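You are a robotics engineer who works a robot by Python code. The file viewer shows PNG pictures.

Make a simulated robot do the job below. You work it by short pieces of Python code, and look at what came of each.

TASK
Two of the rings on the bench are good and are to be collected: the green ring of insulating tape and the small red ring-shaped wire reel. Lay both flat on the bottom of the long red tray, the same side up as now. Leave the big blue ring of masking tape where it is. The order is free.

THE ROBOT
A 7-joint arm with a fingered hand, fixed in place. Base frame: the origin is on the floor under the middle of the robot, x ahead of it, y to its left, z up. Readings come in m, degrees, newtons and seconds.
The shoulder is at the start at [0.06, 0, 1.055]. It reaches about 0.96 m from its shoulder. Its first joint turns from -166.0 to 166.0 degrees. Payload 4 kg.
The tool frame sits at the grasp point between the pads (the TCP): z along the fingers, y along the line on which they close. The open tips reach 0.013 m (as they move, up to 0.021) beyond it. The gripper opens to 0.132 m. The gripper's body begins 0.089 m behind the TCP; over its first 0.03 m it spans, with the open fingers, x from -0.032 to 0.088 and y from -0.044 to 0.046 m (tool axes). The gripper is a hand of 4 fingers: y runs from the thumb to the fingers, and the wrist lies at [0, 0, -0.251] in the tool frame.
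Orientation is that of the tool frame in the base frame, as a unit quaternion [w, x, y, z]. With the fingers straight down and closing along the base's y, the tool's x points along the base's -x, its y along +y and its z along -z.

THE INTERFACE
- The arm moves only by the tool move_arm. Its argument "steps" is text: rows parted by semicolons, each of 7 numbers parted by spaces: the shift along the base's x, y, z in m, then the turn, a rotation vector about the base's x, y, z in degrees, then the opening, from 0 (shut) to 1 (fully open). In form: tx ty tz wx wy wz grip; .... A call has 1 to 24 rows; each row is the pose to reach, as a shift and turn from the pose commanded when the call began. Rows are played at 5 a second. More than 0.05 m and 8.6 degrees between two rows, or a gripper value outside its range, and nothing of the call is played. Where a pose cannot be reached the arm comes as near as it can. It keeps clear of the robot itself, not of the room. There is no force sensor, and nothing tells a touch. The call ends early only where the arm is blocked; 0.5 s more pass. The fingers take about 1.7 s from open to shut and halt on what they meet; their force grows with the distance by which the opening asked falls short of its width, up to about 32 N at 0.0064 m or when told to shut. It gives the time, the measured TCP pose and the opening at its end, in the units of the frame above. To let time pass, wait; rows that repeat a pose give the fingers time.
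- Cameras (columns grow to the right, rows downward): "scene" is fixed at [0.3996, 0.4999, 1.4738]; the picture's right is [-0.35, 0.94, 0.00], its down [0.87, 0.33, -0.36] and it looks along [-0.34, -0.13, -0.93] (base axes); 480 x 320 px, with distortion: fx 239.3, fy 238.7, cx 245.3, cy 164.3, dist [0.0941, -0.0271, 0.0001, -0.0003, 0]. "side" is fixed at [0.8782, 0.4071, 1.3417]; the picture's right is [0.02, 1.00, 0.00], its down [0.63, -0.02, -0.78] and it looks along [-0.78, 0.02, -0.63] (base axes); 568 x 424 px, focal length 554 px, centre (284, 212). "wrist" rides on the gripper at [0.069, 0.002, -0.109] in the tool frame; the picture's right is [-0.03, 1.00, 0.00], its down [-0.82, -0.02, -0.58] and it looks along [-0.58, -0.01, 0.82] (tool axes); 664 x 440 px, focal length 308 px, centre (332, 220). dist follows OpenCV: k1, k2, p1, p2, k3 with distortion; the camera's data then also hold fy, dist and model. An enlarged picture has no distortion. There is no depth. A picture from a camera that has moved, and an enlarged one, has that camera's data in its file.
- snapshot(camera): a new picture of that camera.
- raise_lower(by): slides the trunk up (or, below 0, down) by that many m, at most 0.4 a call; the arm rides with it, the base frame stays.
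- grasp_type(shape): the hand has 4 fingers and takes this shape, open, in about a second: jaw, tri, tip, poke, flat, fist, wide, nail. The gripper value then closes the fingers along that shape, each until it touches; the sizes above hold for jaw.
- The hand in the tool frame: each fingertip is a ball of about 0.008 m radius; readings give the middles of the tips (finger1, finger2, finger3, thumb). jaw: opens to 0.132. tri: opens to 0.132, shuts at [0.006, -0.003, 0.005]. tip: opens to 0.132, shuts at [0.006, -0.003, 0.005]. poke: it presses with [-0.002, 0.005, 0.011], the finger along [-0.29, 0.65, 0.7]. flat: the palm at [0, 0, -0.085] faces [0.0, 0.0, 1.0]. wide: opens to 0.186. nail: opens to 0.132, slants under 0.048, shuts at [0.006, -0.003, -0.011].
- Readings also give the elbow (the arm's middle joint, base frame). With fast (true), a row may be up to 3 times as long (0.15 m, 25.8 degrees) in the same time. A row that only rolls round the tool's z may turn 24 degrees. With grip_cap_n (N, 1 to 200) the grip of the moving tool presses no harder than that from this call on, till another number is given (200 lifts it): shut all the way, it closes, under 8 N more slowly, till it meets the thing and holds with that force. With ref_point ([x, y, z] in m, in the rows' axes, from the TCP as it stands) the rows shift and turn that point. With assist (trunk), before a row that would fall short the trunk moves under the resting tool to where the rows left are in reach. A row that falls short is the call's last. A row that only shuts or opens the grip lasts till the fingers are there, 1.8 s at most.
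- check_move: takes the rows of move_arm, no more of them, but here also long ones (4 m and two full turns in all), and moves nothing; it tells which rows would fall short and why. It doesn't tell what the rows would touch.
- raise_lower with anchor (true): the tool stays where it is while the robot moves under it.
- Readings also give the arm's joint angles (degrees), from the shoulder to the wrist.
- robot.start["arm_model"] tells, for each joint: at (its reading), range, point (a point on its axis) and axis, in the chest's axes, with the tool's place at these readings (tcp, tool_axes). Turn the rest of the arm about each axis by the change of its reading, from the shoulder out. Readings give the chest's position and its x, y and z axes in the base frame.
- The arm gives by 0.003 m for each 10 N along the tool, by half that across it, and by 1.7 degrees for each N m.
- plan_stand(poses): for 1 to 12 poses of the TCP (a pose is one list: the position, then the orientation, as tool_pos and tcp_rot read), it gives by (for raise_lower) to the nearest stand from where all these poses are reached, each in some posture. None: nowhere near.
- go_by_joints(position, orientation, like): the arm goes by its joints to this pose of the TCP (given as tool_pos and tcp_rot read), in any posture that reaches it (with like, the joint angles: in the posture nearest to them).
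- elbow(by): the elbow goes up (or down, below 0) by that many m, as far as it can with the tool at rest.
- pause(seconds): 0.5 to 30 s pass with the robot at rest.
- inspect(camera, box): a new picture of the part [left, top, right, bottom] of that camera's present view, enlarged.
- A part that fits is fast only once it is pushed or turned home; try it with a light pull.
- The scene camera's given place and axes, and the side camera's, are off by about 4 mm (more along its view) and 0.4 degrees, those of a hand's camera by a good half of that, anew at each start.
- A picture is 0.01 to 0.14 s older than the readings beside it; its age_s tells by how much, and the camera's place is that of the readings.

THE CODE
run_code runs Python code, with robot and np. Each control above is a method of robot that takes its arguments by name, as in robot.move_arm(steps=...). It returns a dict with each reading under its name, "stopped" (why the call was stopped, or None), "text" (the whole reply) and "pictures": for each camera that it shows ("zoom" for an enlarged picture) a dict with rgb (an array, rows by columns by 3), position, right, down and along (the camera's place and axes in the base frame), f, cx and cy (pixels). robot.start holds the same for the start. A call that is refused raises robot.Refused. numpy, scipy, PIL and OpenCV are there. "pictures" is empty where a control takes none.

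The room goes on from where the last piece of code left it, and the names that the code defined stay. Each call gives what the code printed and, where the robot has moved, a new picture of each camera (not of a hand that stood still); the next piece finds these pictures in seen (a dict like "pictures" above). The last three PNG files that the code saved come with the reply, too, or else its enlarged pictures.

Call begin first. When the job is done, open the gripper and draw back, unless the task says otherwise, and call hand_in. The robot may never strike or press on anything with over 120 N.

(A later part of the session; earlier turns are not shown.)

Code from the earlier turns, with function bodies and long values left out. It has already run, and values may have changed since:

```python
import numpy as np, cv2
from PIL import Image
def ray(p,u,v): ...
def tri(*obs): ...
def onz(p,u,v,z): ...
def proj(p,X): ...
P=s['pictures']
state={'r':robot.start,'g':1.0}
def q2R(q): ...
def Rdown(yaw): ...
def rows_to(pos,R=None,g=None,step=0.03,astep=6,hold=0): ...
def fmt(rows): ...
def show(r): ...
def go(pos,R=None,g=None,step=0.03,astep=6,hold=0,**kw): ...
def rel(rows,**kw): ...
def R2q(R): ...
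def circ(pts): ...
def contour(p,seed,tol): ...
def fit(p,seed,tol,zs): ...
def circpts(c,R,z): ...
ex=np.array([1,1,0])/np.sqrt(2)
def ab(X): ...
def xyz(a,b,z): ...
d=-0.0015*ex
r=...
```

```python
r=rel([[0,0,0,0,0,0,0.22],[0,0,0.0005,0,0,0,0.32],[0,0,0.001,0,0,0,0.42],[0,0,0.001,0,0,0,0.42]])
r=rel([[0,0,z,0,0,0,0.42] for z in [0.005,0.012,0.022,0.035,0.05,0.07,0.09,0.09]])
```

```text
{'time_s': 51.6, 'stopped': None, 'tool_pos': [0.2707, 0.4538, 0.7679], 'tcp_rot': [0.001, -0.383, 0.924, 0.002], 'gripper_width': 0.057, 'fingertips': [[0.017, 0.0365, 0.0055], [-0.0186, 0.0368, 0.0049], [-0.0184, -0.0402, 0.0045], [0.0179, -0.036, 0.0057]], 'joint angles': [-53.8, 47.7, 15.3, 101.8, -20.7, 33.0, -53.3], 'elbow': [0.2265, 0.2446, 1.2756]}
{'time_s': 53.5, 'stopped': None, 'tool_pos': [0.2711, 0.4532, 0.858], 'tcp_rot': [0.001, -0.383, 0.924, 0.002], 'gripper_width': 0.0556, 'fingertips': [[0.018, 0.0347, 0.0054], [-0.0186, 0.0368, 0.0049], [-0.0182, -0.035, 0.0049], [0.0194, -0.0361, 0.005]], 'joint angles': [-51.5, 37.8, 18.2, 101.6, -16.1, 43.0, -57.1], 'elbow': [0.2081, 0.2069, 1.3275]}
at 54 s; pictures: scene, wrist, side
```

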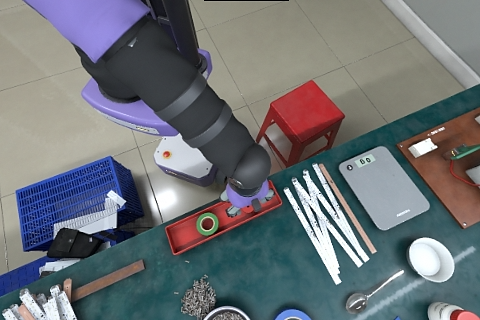

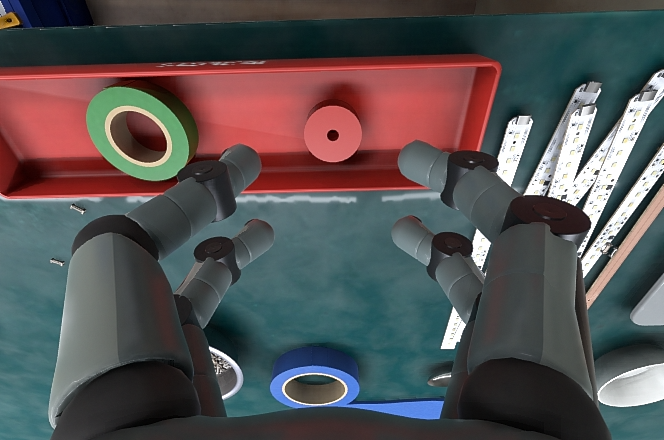

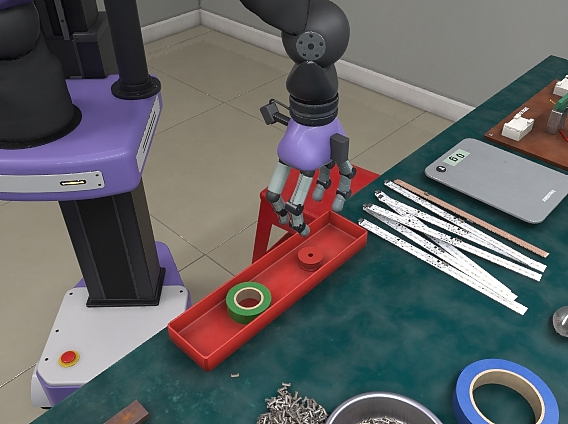

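```python
r=go([0.27,0.455,0.95],None,g=1.0,step=0.025)
r=go([0.0505,0.5508,0.9944],Rdown(0),step=0.025,hold=1)
r=robot.pause(seconds=3);state['r']=r
F1=robot.inspect(camera='side',box=[150,190,390,390])['pictures']['zoom']
F2=robot.inspect(camera='scene',box=[155,165,295,265])['pictures']['zoom']
Image.fromarray(F1['rgb']).save('f1.png');Image.fromarray(F2['rgb']).save('f2.png')
ims=[]
for c in ['scene','side']:
    now=robot.snapshot(camera=c)['pictures'][c]['rgb'].astype(int)
    df=np.clip(np.abs(now-P[c]['rgb'].astype(int))*3,0,255).astype(np.uint8)
    ims.append(np.pad(df,((0,424-df.shape[0]),(0,0),(0,0))))
Image.fromarray(np.hstack(ims)).save('diff.png')
```

```text
{'time_s': 54.8, 'stopped': None, 'tool_pos': [0.2702, 0.4573, 0.9512], 'tcp_rot': [0.001, -0.383, 0.924, 0.002], 'gripper_width': 0.132, 'fingertips': [[0.0181, 0.074, 0.0051], [-0.0181, 0.0737, 0.0047], [-0.0183, -0.0736, 0.0044], [0.0187, -0.075, 0.0046]], 'joint angles': [-49.4, 30.0, 21.6, 96.7, -12.7, 55.5, -59.6], 'elbow': [0.188, 0.1696, 1.3574]}
{'time_s': 57.3, 'stopped': None, 'tool_pos': [0.0514, 0.5506, 0.9937], 'tcp_rot': [0.001, -0.003, 1.0, -0.002], 'gripper_width': 0.132, 'fingertips': [[0.0181, 0.074, 0.0051], [-0.0181, 0.0737, 0.0047], [-0.0183, -0.0736, 0.0044], [0.0194, -0.0744, 0.005]], 'joint angles': [-81.3, 33.9, 15.3, 80.7, -9.4, 66.8, 7.5], 'elbow': [0.0897, 0.2337, 1.3442]}
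at 60 s; pictures: scene, wrist, side, f1.png, f2.png, diff.png
```

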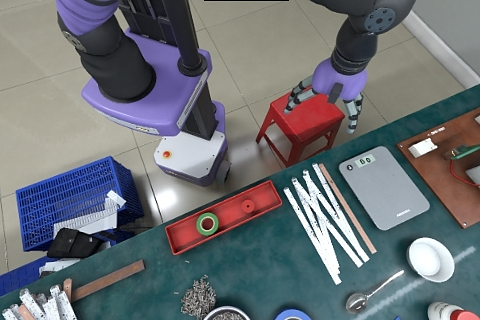

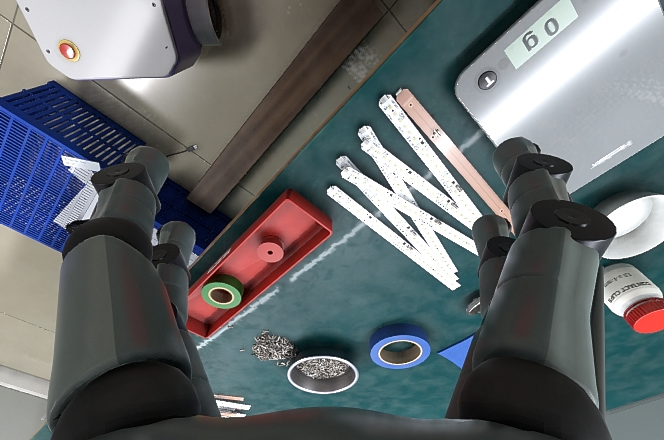

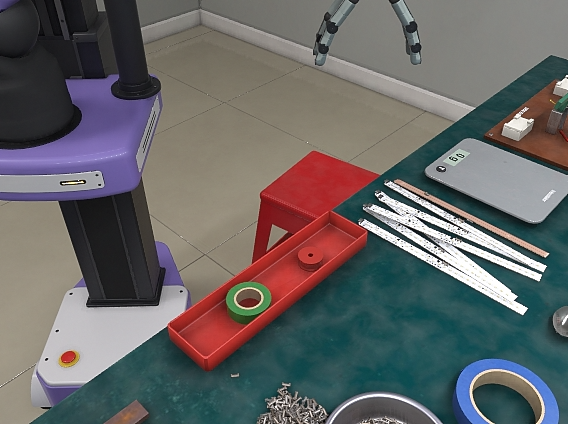

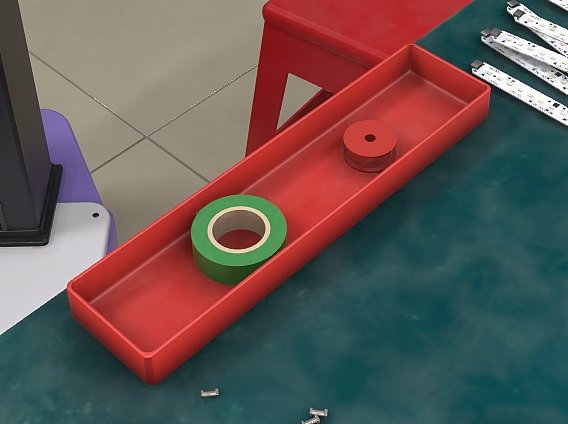

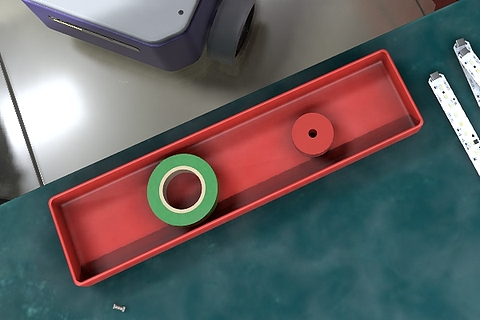

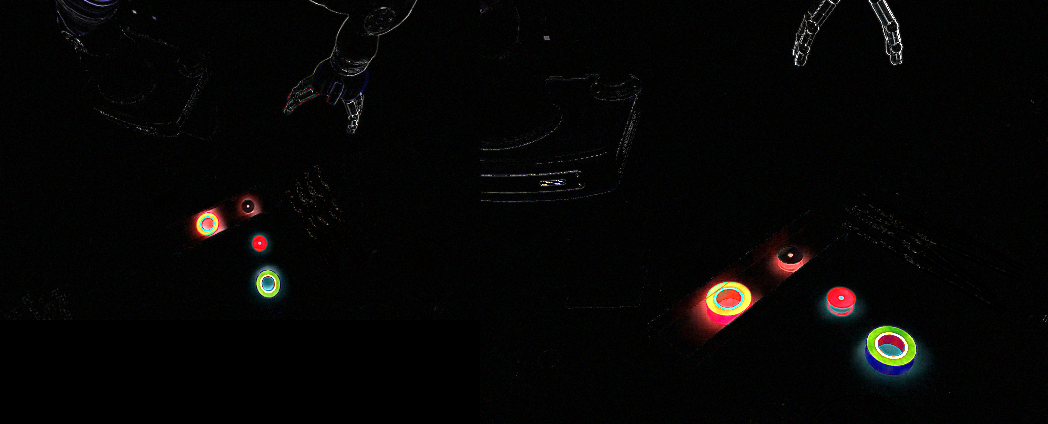

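Request:
hand_in()

```text
Handed in.
```

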